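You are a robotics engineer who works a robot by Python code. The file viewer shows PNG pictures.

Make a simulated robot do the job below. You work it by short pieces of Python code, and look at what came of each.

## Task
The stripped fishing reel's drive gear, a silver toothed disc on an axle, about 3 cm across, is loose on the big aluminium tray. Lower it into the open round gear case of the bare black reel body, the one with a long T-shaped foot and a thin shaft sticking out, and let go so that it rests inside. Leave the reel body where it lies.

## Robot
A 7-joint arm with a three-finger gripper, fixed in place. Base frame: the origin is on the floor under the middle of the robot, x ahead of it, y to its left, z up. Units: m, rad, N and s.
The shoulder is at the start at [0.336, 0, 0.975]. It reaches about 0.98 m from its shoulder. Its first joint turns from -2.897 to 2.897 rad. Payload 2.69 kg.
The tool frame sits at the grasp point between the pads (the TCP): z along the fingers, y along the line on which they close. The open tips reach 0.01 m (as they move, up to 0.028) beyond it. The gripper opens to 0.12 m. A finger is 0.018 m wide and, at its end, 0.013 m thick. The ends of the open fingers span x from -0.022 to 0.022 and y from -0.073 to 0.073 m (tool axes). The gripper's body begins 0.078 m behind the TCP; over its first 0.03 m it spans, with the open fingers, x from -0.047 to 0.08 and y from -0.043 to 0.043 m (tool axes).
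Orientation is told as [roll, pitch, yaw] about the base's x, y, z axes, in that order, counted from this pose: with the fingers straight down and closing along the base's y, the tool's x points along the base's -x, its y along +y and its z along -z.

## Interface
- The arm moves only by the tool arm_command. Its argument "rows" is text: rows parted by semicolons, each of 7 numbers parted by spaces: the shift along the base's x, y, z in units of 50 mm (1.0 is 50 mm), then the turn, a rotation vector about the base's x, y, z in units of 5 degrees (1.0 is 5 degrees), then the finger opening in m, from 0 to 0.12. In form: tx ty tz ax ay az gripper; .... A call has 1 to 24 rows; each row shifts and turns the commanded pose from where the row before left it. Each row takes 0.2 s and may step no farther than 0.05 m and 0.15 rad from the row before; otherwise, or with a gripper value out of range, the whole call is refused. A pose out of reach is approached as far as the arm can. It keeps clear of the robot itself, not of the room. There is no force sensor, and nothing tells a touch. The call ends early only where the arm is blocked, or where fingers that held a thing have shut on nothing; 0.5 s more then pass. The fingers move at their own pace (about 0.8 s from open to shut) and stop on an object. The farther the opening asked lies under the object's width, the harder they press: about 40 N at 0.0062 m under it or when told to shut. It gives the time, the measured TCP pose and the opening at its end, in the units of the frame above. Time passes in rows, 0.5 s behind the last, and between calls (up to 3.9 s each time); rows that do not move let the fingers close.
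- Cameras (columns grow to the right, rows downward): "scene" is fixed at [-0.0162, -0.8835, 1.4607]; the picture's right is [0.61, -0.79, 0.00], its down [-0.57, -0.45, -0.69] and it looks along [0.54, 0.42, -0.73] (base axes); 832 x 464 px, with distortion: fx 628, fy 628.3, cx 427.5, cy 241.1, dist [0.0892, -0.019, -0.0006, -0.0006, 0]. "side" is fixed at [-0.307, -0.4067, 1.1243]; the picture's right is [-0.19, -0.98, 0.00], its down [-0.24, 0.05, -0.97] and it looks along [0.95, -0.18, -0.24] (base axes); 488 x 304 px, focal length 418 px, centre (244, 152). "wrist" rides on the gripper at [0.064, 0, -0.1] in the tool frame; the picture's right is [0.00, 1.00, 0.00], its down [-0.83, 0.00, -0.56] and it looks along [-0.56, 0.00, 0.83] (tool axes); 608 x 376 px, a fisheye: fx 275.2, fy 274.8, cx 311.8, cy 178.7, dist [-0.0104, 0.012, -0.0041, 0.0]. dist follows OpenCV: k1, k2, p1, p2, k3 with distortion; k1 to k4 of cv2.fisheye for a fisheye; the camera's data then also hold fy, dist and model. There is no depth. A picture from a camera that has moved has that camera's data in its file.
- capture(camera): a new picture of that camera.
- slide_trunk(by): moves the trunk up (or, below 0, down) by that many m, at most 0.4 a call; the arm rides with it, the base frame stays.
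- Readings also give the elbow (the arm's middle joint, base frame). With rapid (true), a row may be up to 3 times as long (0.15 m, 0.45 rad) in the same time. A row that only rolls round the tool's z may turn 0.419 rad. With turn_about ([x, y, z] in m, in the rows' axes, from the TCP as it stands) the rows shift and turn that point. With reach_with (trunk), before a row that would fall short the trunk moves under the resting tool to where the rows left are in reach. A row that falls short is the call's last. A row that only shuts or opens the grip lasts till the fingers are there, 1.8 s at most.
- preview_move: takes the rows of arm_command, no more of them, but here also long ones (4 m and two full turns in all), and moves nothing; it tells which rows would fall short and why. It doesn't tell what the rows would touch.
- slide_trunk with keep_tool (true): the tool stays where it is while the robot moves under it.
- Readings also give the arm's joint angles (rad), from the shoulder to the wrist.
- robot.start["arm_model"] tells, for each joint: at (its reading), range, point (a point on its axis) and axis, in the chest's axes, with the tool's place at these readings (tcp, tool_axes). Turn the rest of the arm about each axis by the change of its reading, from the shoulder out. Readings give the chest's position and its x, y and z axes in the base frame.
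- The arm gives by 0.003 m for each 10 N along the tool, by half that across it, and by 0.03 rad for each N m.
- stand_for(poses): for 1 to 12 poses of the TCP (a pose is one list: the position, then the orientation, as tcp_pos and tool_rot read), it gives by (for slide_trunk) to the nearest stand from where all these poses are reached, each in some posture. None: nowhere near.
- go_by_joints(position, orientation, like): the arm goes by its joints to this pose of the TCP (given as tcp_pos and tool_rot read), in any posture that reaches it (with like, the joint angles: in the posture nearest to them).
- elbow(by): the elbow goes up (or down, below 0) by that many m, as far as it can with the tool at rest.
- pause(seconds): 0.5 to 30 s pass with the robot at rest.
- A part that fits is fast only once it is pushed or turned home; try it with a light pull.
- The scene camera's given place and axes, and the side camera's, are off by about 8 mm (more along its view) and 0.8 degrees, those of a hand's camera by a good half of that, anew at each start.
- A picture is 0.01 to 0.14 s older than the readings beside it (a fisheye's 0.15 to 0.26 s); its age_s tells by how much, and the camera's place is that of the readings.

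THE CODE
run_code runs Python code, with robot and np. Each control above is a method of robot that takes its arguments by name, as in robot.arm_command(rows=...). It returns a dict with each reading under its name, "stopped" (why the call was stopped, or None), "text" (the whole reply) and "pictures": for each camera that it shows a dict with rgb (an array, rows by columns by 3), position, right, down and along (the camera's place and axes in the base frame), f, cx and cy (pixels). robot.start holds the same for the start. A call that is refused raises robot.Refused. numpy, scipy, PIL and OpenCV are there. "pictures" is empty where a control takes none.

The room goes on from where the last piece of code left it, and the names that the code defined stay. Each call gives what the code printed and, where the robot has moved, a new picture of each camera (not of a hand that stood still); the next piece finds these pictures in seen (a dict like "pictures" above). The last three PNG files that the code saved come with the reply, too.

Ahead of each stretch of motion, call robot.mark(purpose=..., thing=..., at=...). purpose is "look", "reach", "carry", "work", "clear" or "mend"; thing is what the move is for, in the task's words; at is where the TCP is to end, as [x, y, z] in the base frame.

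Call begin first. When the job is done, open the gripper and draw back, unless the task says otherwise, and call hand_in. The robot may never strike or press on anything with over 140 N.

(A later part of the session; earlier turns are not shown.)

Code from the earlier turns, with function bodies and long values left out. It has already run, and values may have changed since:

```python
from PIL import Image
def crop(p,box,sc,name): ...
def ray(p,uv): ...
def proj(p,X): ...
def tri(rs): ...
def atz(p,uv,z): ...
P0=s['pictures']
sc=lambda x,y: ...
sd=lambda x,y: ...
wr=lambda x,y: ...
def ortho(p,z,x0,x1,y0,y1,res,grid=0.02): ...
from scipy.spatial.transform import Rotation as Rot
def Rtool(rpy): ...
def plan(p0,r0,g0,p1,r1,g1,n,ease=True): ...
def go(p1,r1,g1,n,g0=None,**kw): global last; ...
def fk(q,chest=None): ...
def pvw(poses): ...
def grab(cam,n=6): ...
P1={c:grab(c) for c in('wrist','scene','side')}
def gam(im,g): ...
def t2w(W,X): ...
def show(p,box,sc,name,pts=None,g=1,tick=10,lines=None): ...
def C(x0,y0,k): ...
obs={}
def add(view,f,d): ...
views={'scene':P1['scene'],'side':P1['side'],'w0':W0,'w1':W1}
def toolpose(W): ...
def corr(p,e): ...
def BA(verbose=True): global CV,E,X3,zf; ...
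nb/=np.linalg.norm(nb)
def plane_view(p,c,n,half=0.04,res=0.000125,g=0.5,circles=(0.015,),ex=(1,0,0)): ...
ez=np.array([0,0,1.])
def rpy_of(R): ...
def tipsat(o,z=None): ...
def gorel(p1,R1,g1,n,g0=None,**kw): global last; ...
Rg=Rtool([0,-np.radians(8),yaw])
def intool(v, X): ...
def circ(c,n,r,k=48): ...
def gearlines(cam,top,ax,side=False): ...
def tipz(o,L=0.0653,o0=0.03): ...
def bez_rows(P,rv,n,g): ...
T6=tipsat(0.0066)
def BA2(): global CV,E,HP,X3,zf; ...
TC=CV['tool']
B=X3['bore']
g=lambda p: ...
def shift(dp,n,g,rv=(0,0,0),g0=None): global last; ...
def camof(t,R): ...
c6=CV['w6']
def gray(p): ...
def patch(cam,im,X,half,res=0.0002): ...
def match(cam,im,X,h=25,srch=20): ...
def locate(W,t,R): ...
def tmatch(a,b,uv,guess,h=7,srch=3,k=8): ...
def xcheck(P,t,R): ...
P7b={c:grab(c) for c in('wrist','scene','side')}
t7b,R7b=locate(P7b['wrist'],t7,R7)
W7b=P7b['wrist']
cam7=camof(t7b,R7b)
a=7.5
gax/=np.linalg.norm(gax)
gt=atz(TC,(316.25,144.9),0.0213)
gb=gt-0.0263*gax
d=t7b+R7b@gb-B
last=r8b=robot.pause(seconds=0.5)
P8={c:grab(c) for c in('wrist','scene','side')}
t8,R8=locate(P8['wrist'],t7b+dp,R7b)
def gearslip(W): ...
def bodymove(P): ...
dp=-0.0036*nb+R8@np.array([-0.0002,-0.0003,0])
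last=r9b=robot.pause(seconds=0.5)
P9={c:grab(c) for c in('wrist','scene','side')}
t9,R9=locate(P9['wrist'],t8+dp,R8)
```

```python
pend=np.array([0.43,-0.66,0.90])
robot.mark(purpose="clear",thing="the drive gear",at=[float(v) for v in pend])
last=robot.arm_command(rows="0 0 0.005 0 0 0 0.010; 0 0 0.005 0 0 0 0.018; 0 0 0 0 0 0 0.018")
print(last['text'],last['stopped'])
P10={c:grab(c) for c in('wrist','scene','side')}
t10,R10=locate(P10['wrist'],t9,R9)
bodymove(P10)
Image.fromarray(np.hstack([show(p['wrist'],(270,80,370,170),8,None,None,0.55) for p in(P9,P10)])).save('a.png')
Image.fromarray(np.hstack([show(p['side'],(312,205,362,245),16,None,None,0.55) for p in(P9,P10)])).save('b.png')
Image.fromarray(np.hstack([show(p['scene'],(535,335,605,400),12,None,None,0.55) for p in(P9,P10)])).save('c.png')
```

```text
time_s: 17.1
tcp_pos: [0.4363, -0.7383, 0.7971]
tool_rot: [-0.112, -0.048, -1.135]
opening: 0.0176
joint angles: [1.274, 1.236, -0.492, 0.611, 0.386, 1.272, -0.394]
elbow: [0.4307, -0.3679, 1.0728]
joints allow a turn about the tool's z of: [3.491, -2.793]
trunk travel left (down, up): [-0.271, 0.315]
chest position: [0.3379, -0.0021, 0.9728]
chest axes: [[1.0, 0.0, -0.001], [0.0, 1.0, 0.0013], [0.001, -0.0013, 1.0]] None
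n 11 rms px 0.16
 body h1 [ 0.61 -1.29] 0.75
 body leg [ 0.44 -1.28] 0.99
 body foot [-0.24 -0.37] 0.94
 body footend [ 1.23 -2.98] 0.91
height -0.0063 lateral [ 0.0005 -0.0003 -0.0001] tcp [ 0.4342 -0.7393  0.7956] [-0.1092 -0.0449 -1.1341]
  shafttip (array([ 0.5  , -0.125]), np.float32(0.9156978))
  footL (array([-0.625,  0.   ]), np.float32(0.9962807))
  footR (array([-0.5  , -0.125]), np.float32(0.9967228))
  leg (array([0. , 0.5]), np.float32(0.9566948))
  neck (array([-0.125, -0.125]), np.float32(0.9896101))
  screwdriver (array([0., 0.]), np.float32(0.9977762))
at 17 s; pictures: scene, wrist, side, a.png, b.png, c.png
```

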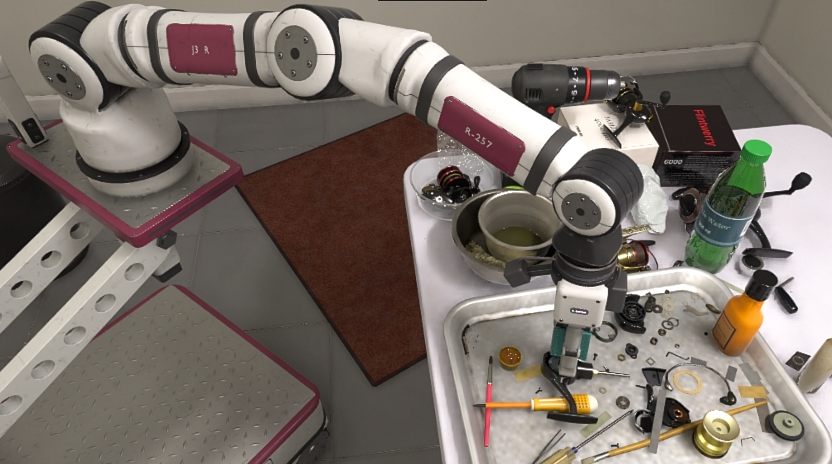

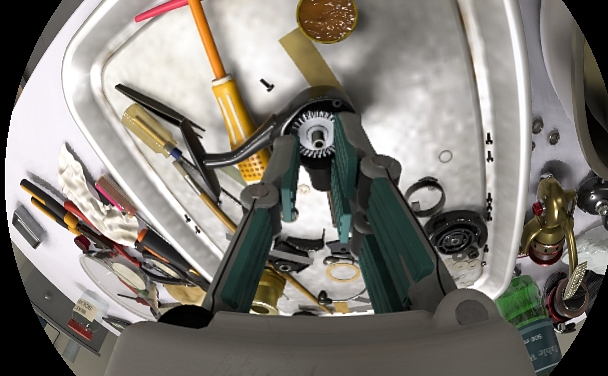

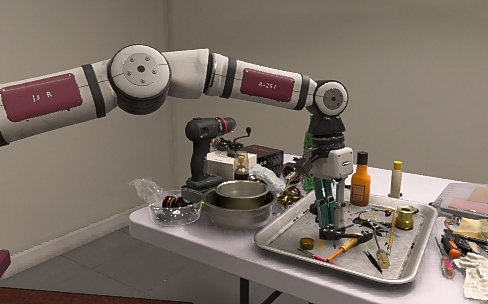

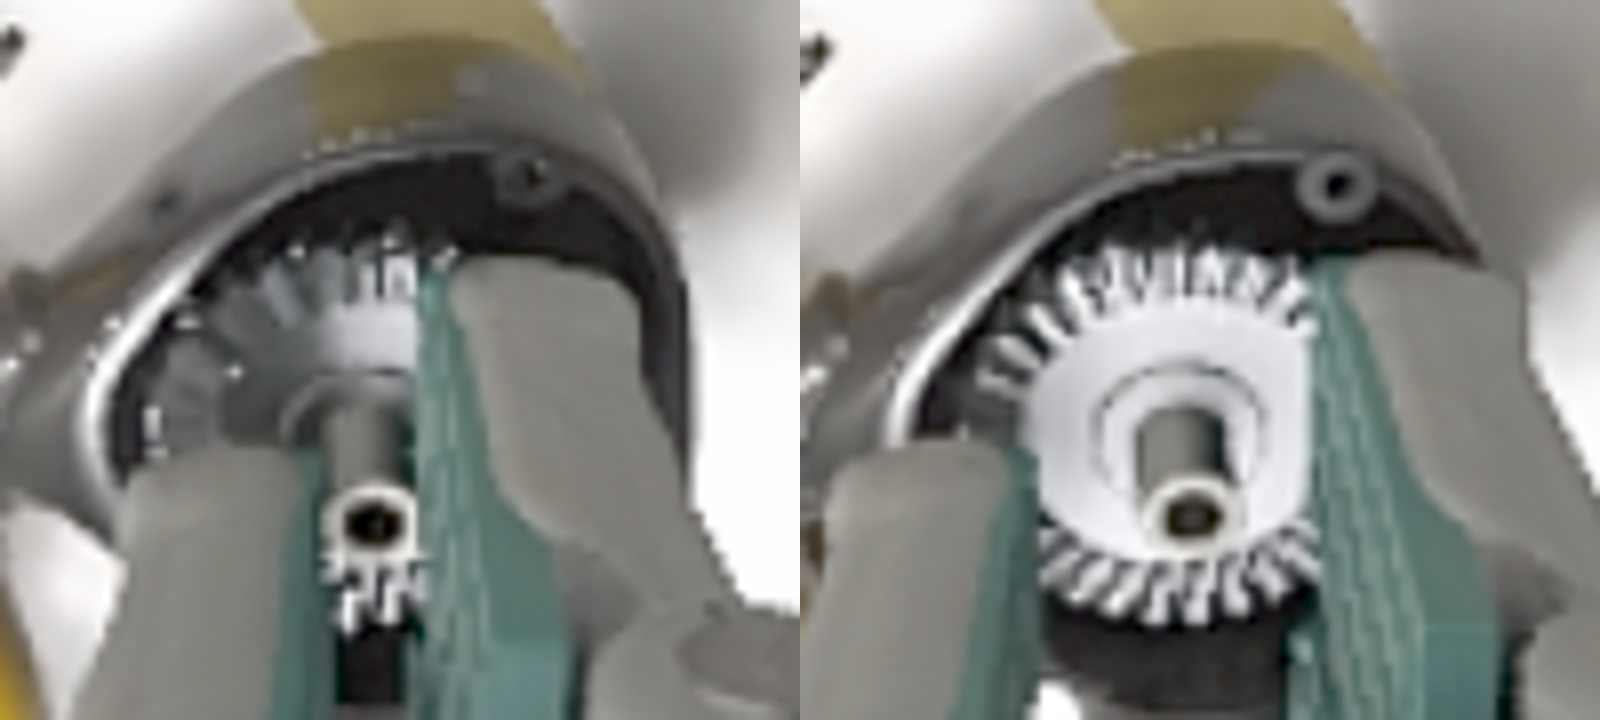

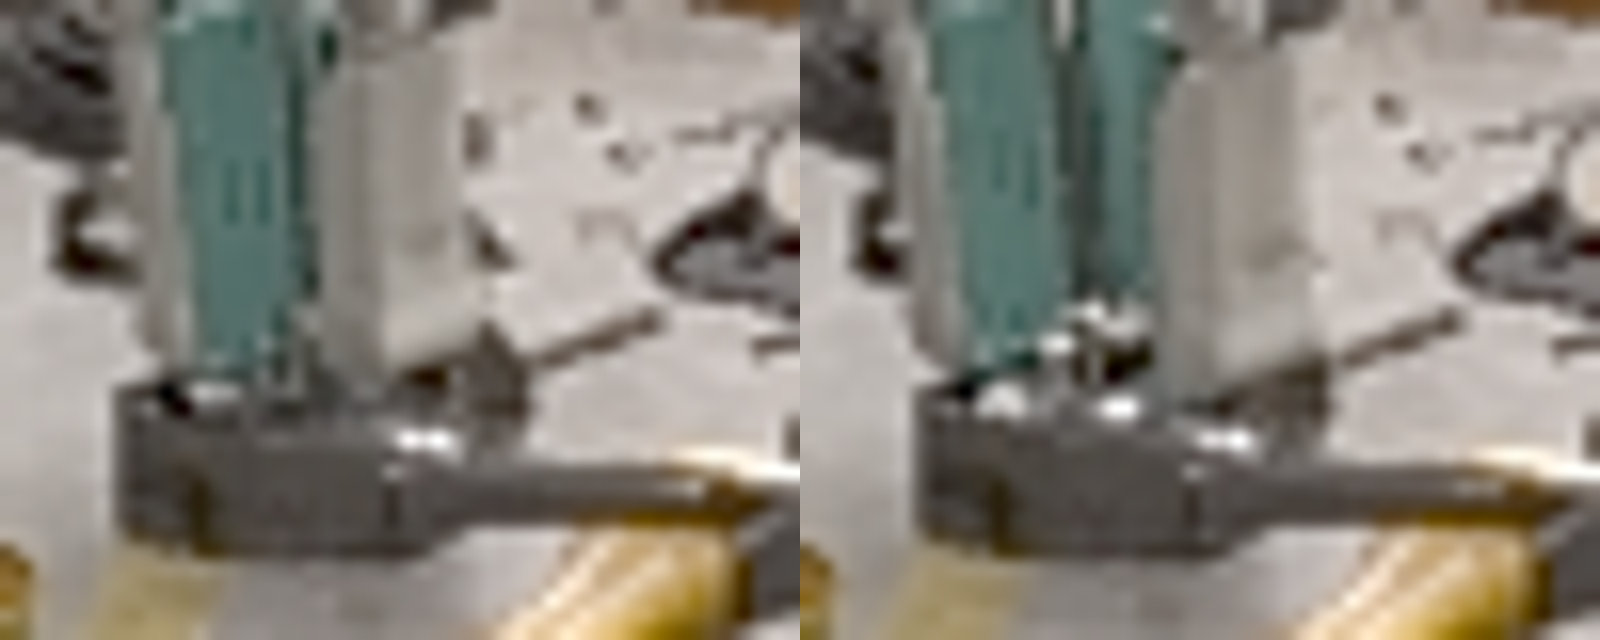

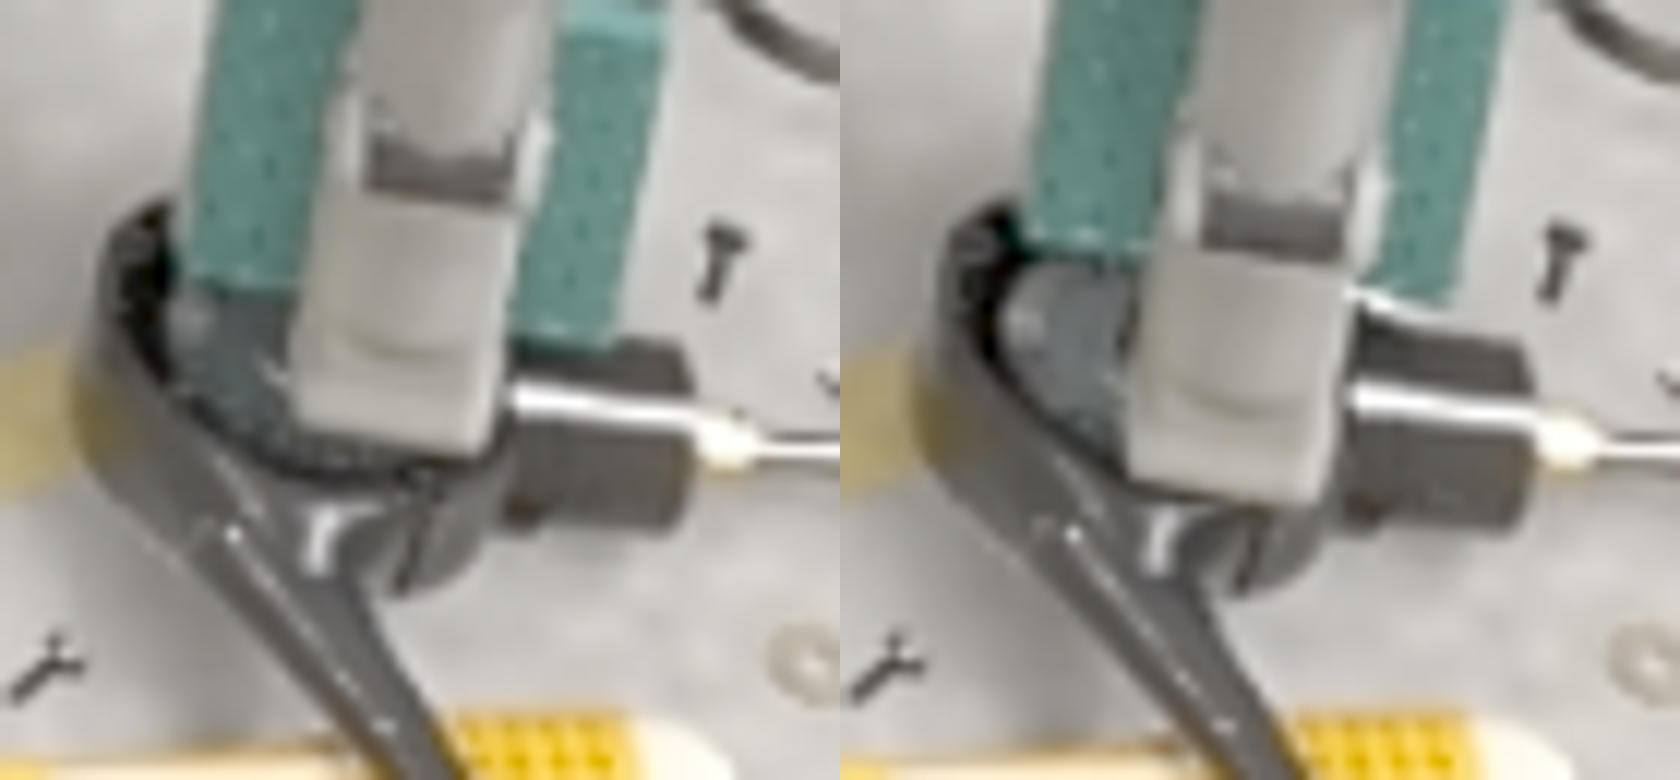

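```python
rv=Rot.from_matrix(Rg@R10.T).as_rotvec()
rows,X,w=bez_rows([t10,t10+[0.003,0.002,0.045],pend+[0.003,-0.045,-0.025],pend],rv,9,0.018)
gs=[0.018,0.018,0.03,0.05,0.07,0.09,0.11,0.12,0.12]
rows='; '.join(' '.join(r.split()[:6]+[str(g_)]) for r,g_ in zip(rows.split('; '),gs))
print(X.round(4))
pv=robot.preview_move(rows=rows)['text'];print(pv)
assert 'every row' in pv
robot.mark(purpose="clear",thing="the drive gear",at=[float(v) for v in pend])
last=robot.arm_command(rows=rows);print(last['text'],last['stopped'])
last=robot.pause(seconds=0.5)
P11={c:grab(c) for c in('wrist','scene','side')}
bodymove(P11)
show(P11['wrist'],(220,70,340,190),9,'a.png',None,0.7)
Image.fromarray(np.hstack([show(p['side'],(312,205,362,245),16,None,None,0.55) for p in(P1,P11)])).save('b.png')
Image.fromarray(np.hstack([show(p['scene'],(535,335,605,400),12,None,None,0.55) for p in(P1,P11)])).save('c.png')
```

```text
[[ 0.4342 -0.7393  0.7956]
 [ 0.4346 -0.7387  0.8033]
 [ 0.4351 -0.7363  0.8158]
 [ 0.4352 -0.7308  0.8311]
 [ 0.4347 -0.7217  0.8474]
 [ 0.4338 -0.7092  0.8629]
 [ 0.4326 -0.6946  0.8766]
 [ 0.4314 -0.6799  0.8877]
 [ 0.4305 -0.6676  0.8956]
 [ 0.43   -0.66    0.9   ]]
every row is in reach
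time_s: 19.3
tcp_pos: [0.4306, -0.6605, 0.9011]
tool_rot: [0.001, -0.146, -1.139]
opening: 0.12
joint angles: [1.183, 0.803, -0.487, 1.208, 0.45, 1.091, -0.562]
elbow: [0.4366, -0.2911, 1.2214]
joints allow a turn about the tool's z of: [3.84, -3.142]
trunk travel left (down, up): [-0.271, 0.315]
chest position: [0.3378, -0.0019, 0.9731]
chest axes: [[1.0, 0.0, -0.001], [0.0, 1.0, 0.0011], [0.001, -0.0011, 1.0]] None
  shafttip (array([ 0.375, -0.125]), np.float32(0.9186826))
  footL (array([-0.625,  0.   ]), np.float32(0.9961678))
  footR (array([-0.5  , -0.125]), np.float32(0.99661756))
  leg (array([0.   , 0.625]), np.float32(0.95626926))
  neck (array([-0.125, -0.125]), np.float32(0.9898284))
  screwdriver (array([0., 0.]), np.float32(0.9979202))
at 20 s; pictures: scene, wrist, side, a.png, b.png, c.png
```

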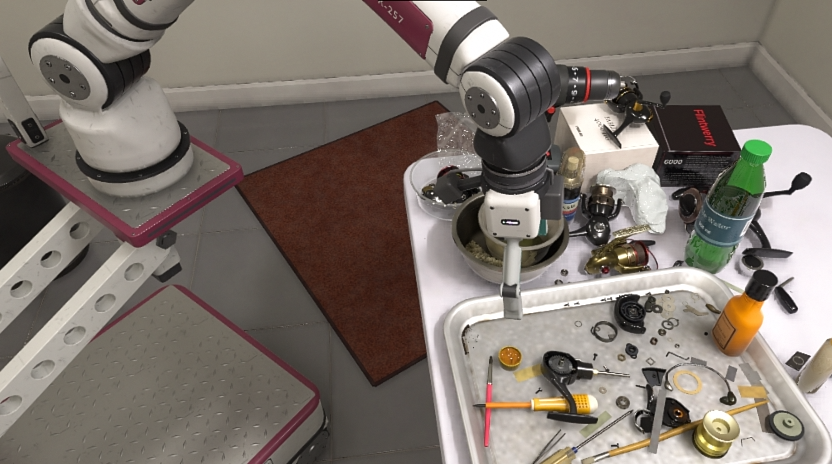

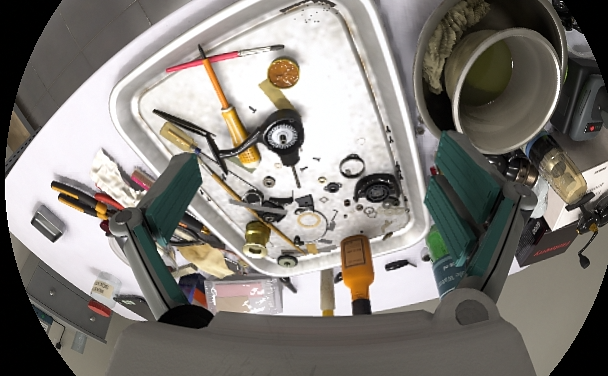

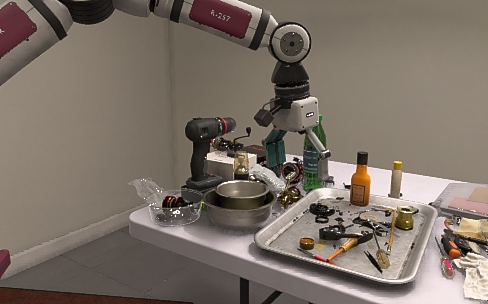

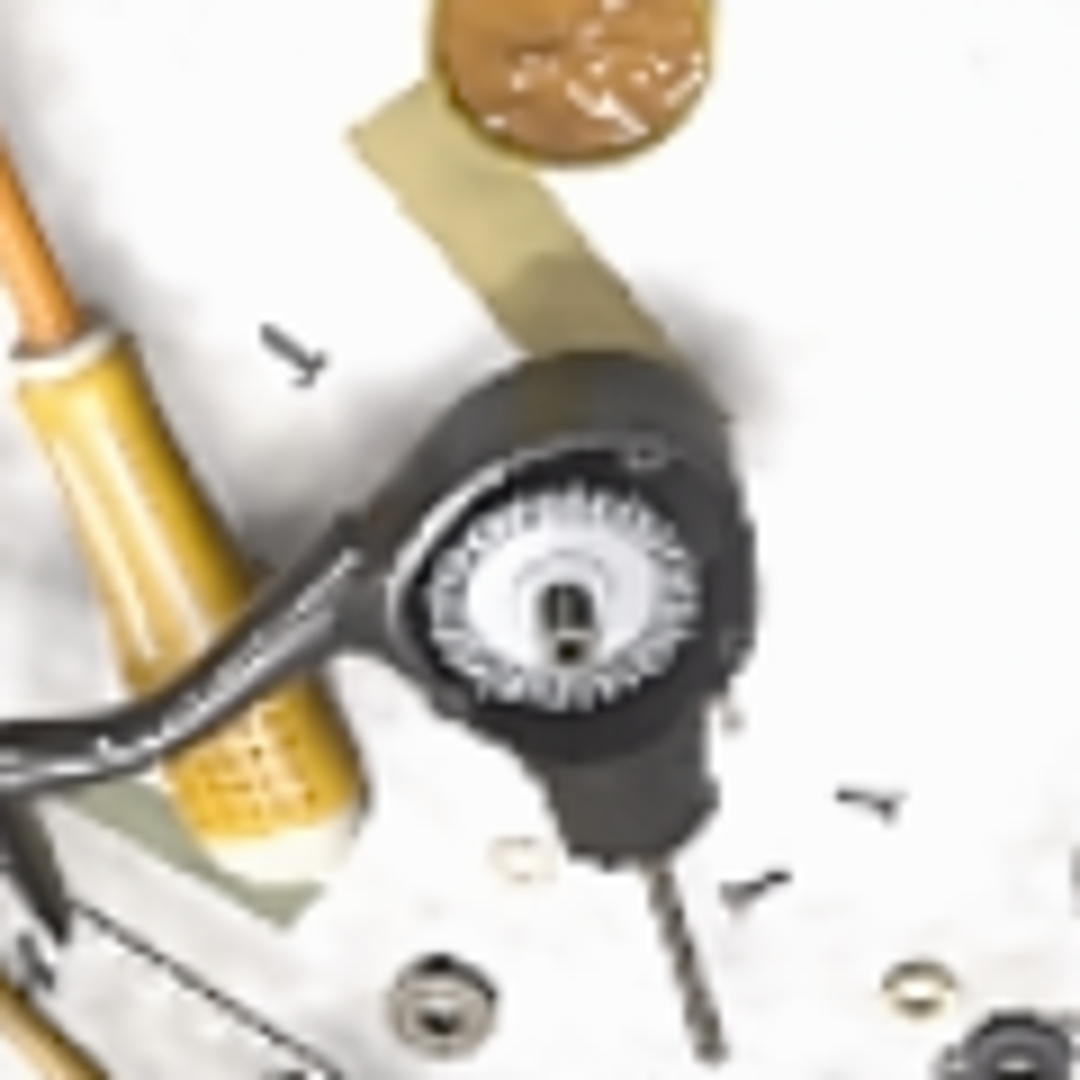

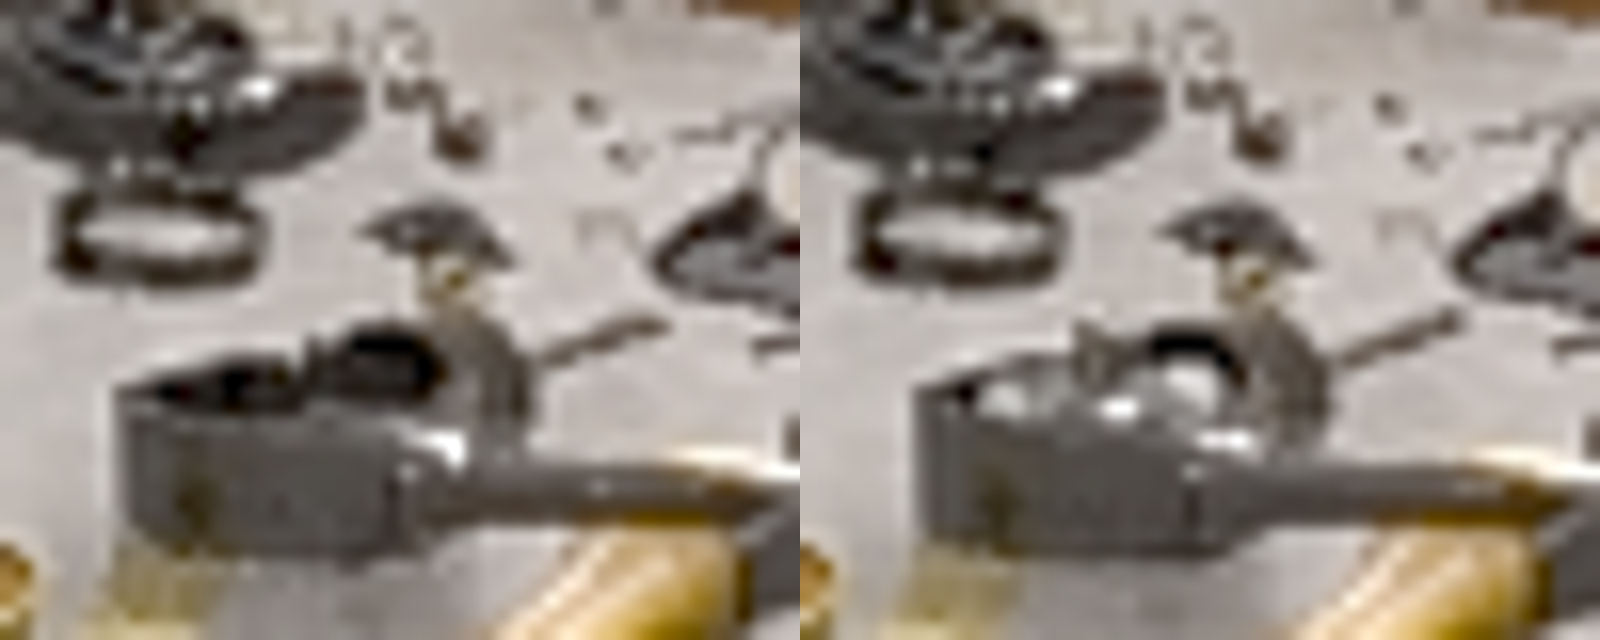

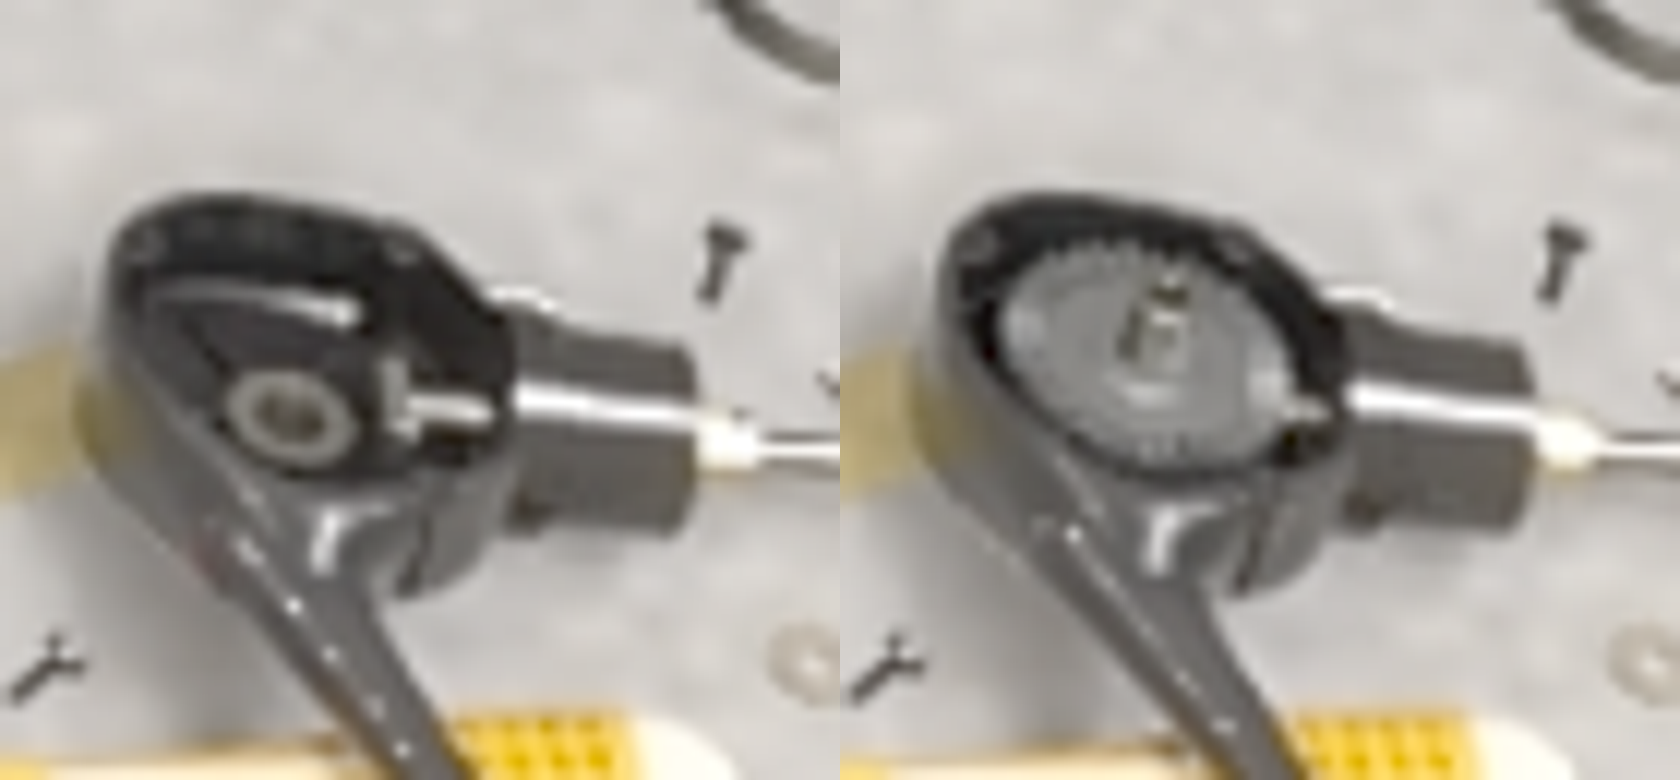

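```python
w11=corr(P11['wrist'],E[2]);f12=C(535-70,335,12);f9w=C(220,70,9)
out={}
for nm,a,b in (('h1',(978,245),(645,455)),('top',(1172,293),(570,648)),('disc',(1146,355),(565,597))):
    X,e=tri([ray(CV['scene'],f12(*a)),ray(w11,f9w(*b))]);d=X-B;out[nm]=X
    print(nm,X.round(4),np.round(e,4),'above bearing',(d@nb).round(4),'off axis',(d-(d@nb)*nb).round(4))
df=np.abs(gray(P11['scene'])-gray(P0['scene']))
Image.fromarray(np.clip(df*4,0,255).astype(np.uint8)).resize((1664,928)).save('a.png')
```

```text
h1 [ 0.4293 -0.7135  0.7644] [0.0001 0.0001] above bearing 0.0091 off axis [0.0006 0.0218 0.0012]
top [ 0.4301 -0.7343  0.7736] [0.0006 0.0006] above bearing 0.0195 off axis [-0.      0.0016  0.0001]
disc [ 0.4283 -0.7341  0.7643] [0.0002 0.0002] above bearing 0.0101 off axis [-0.0005  0.0013  0.0001]
at 20 s; pictures: a.png
```

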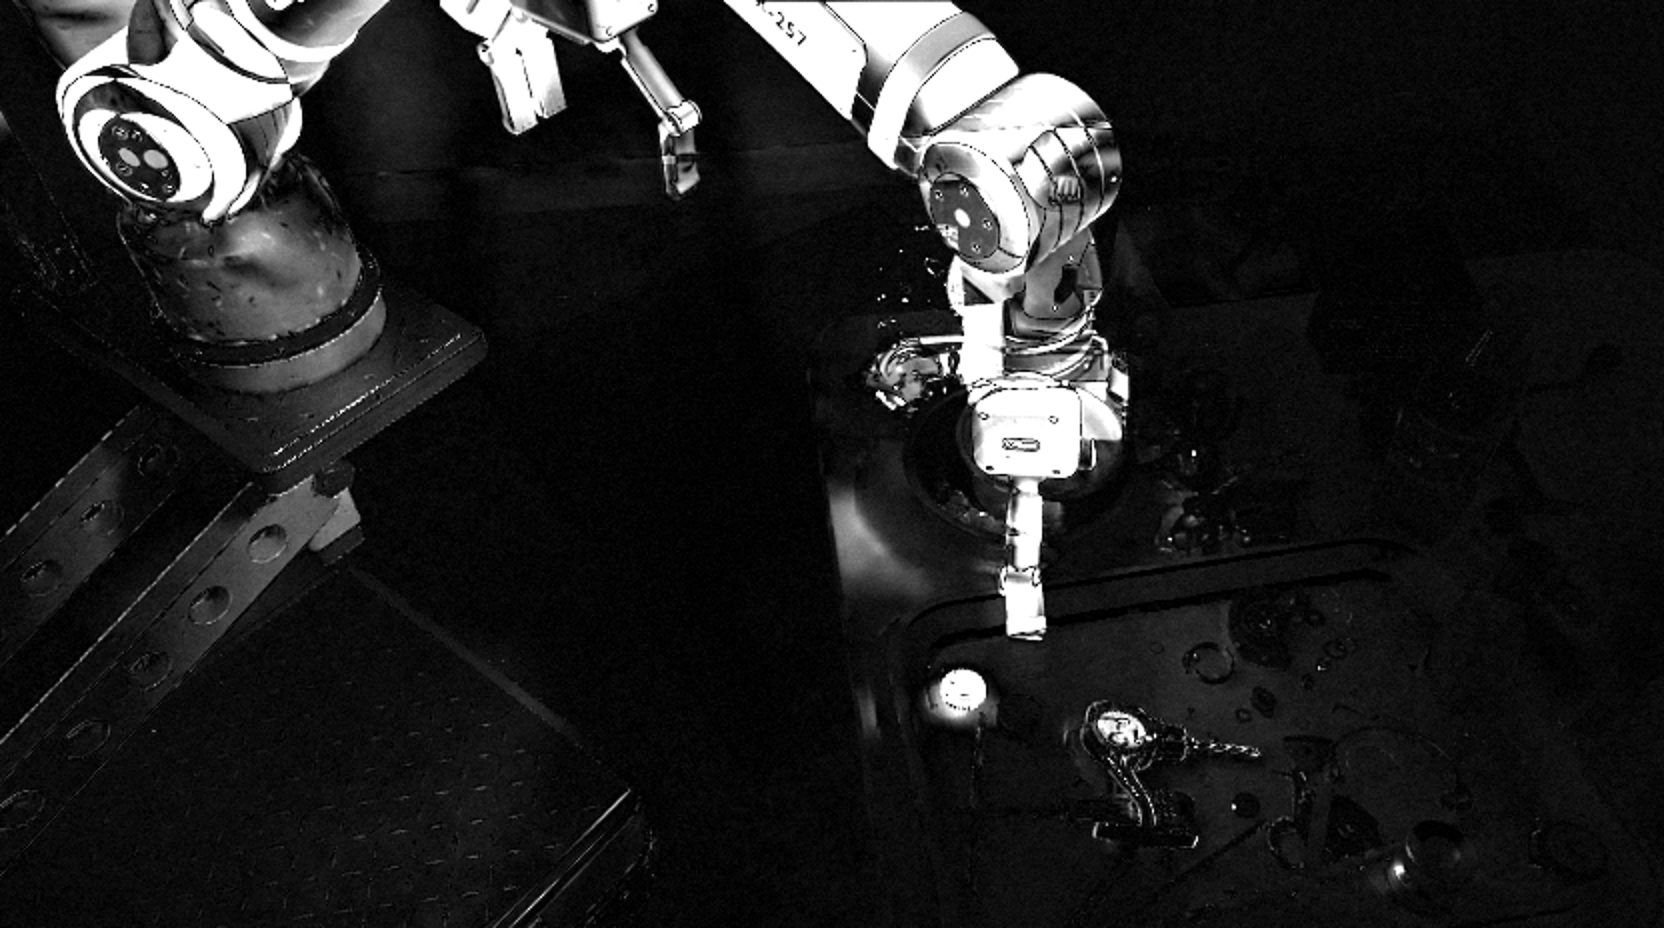

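Request:
hand_in()

```text
Handed in.
```

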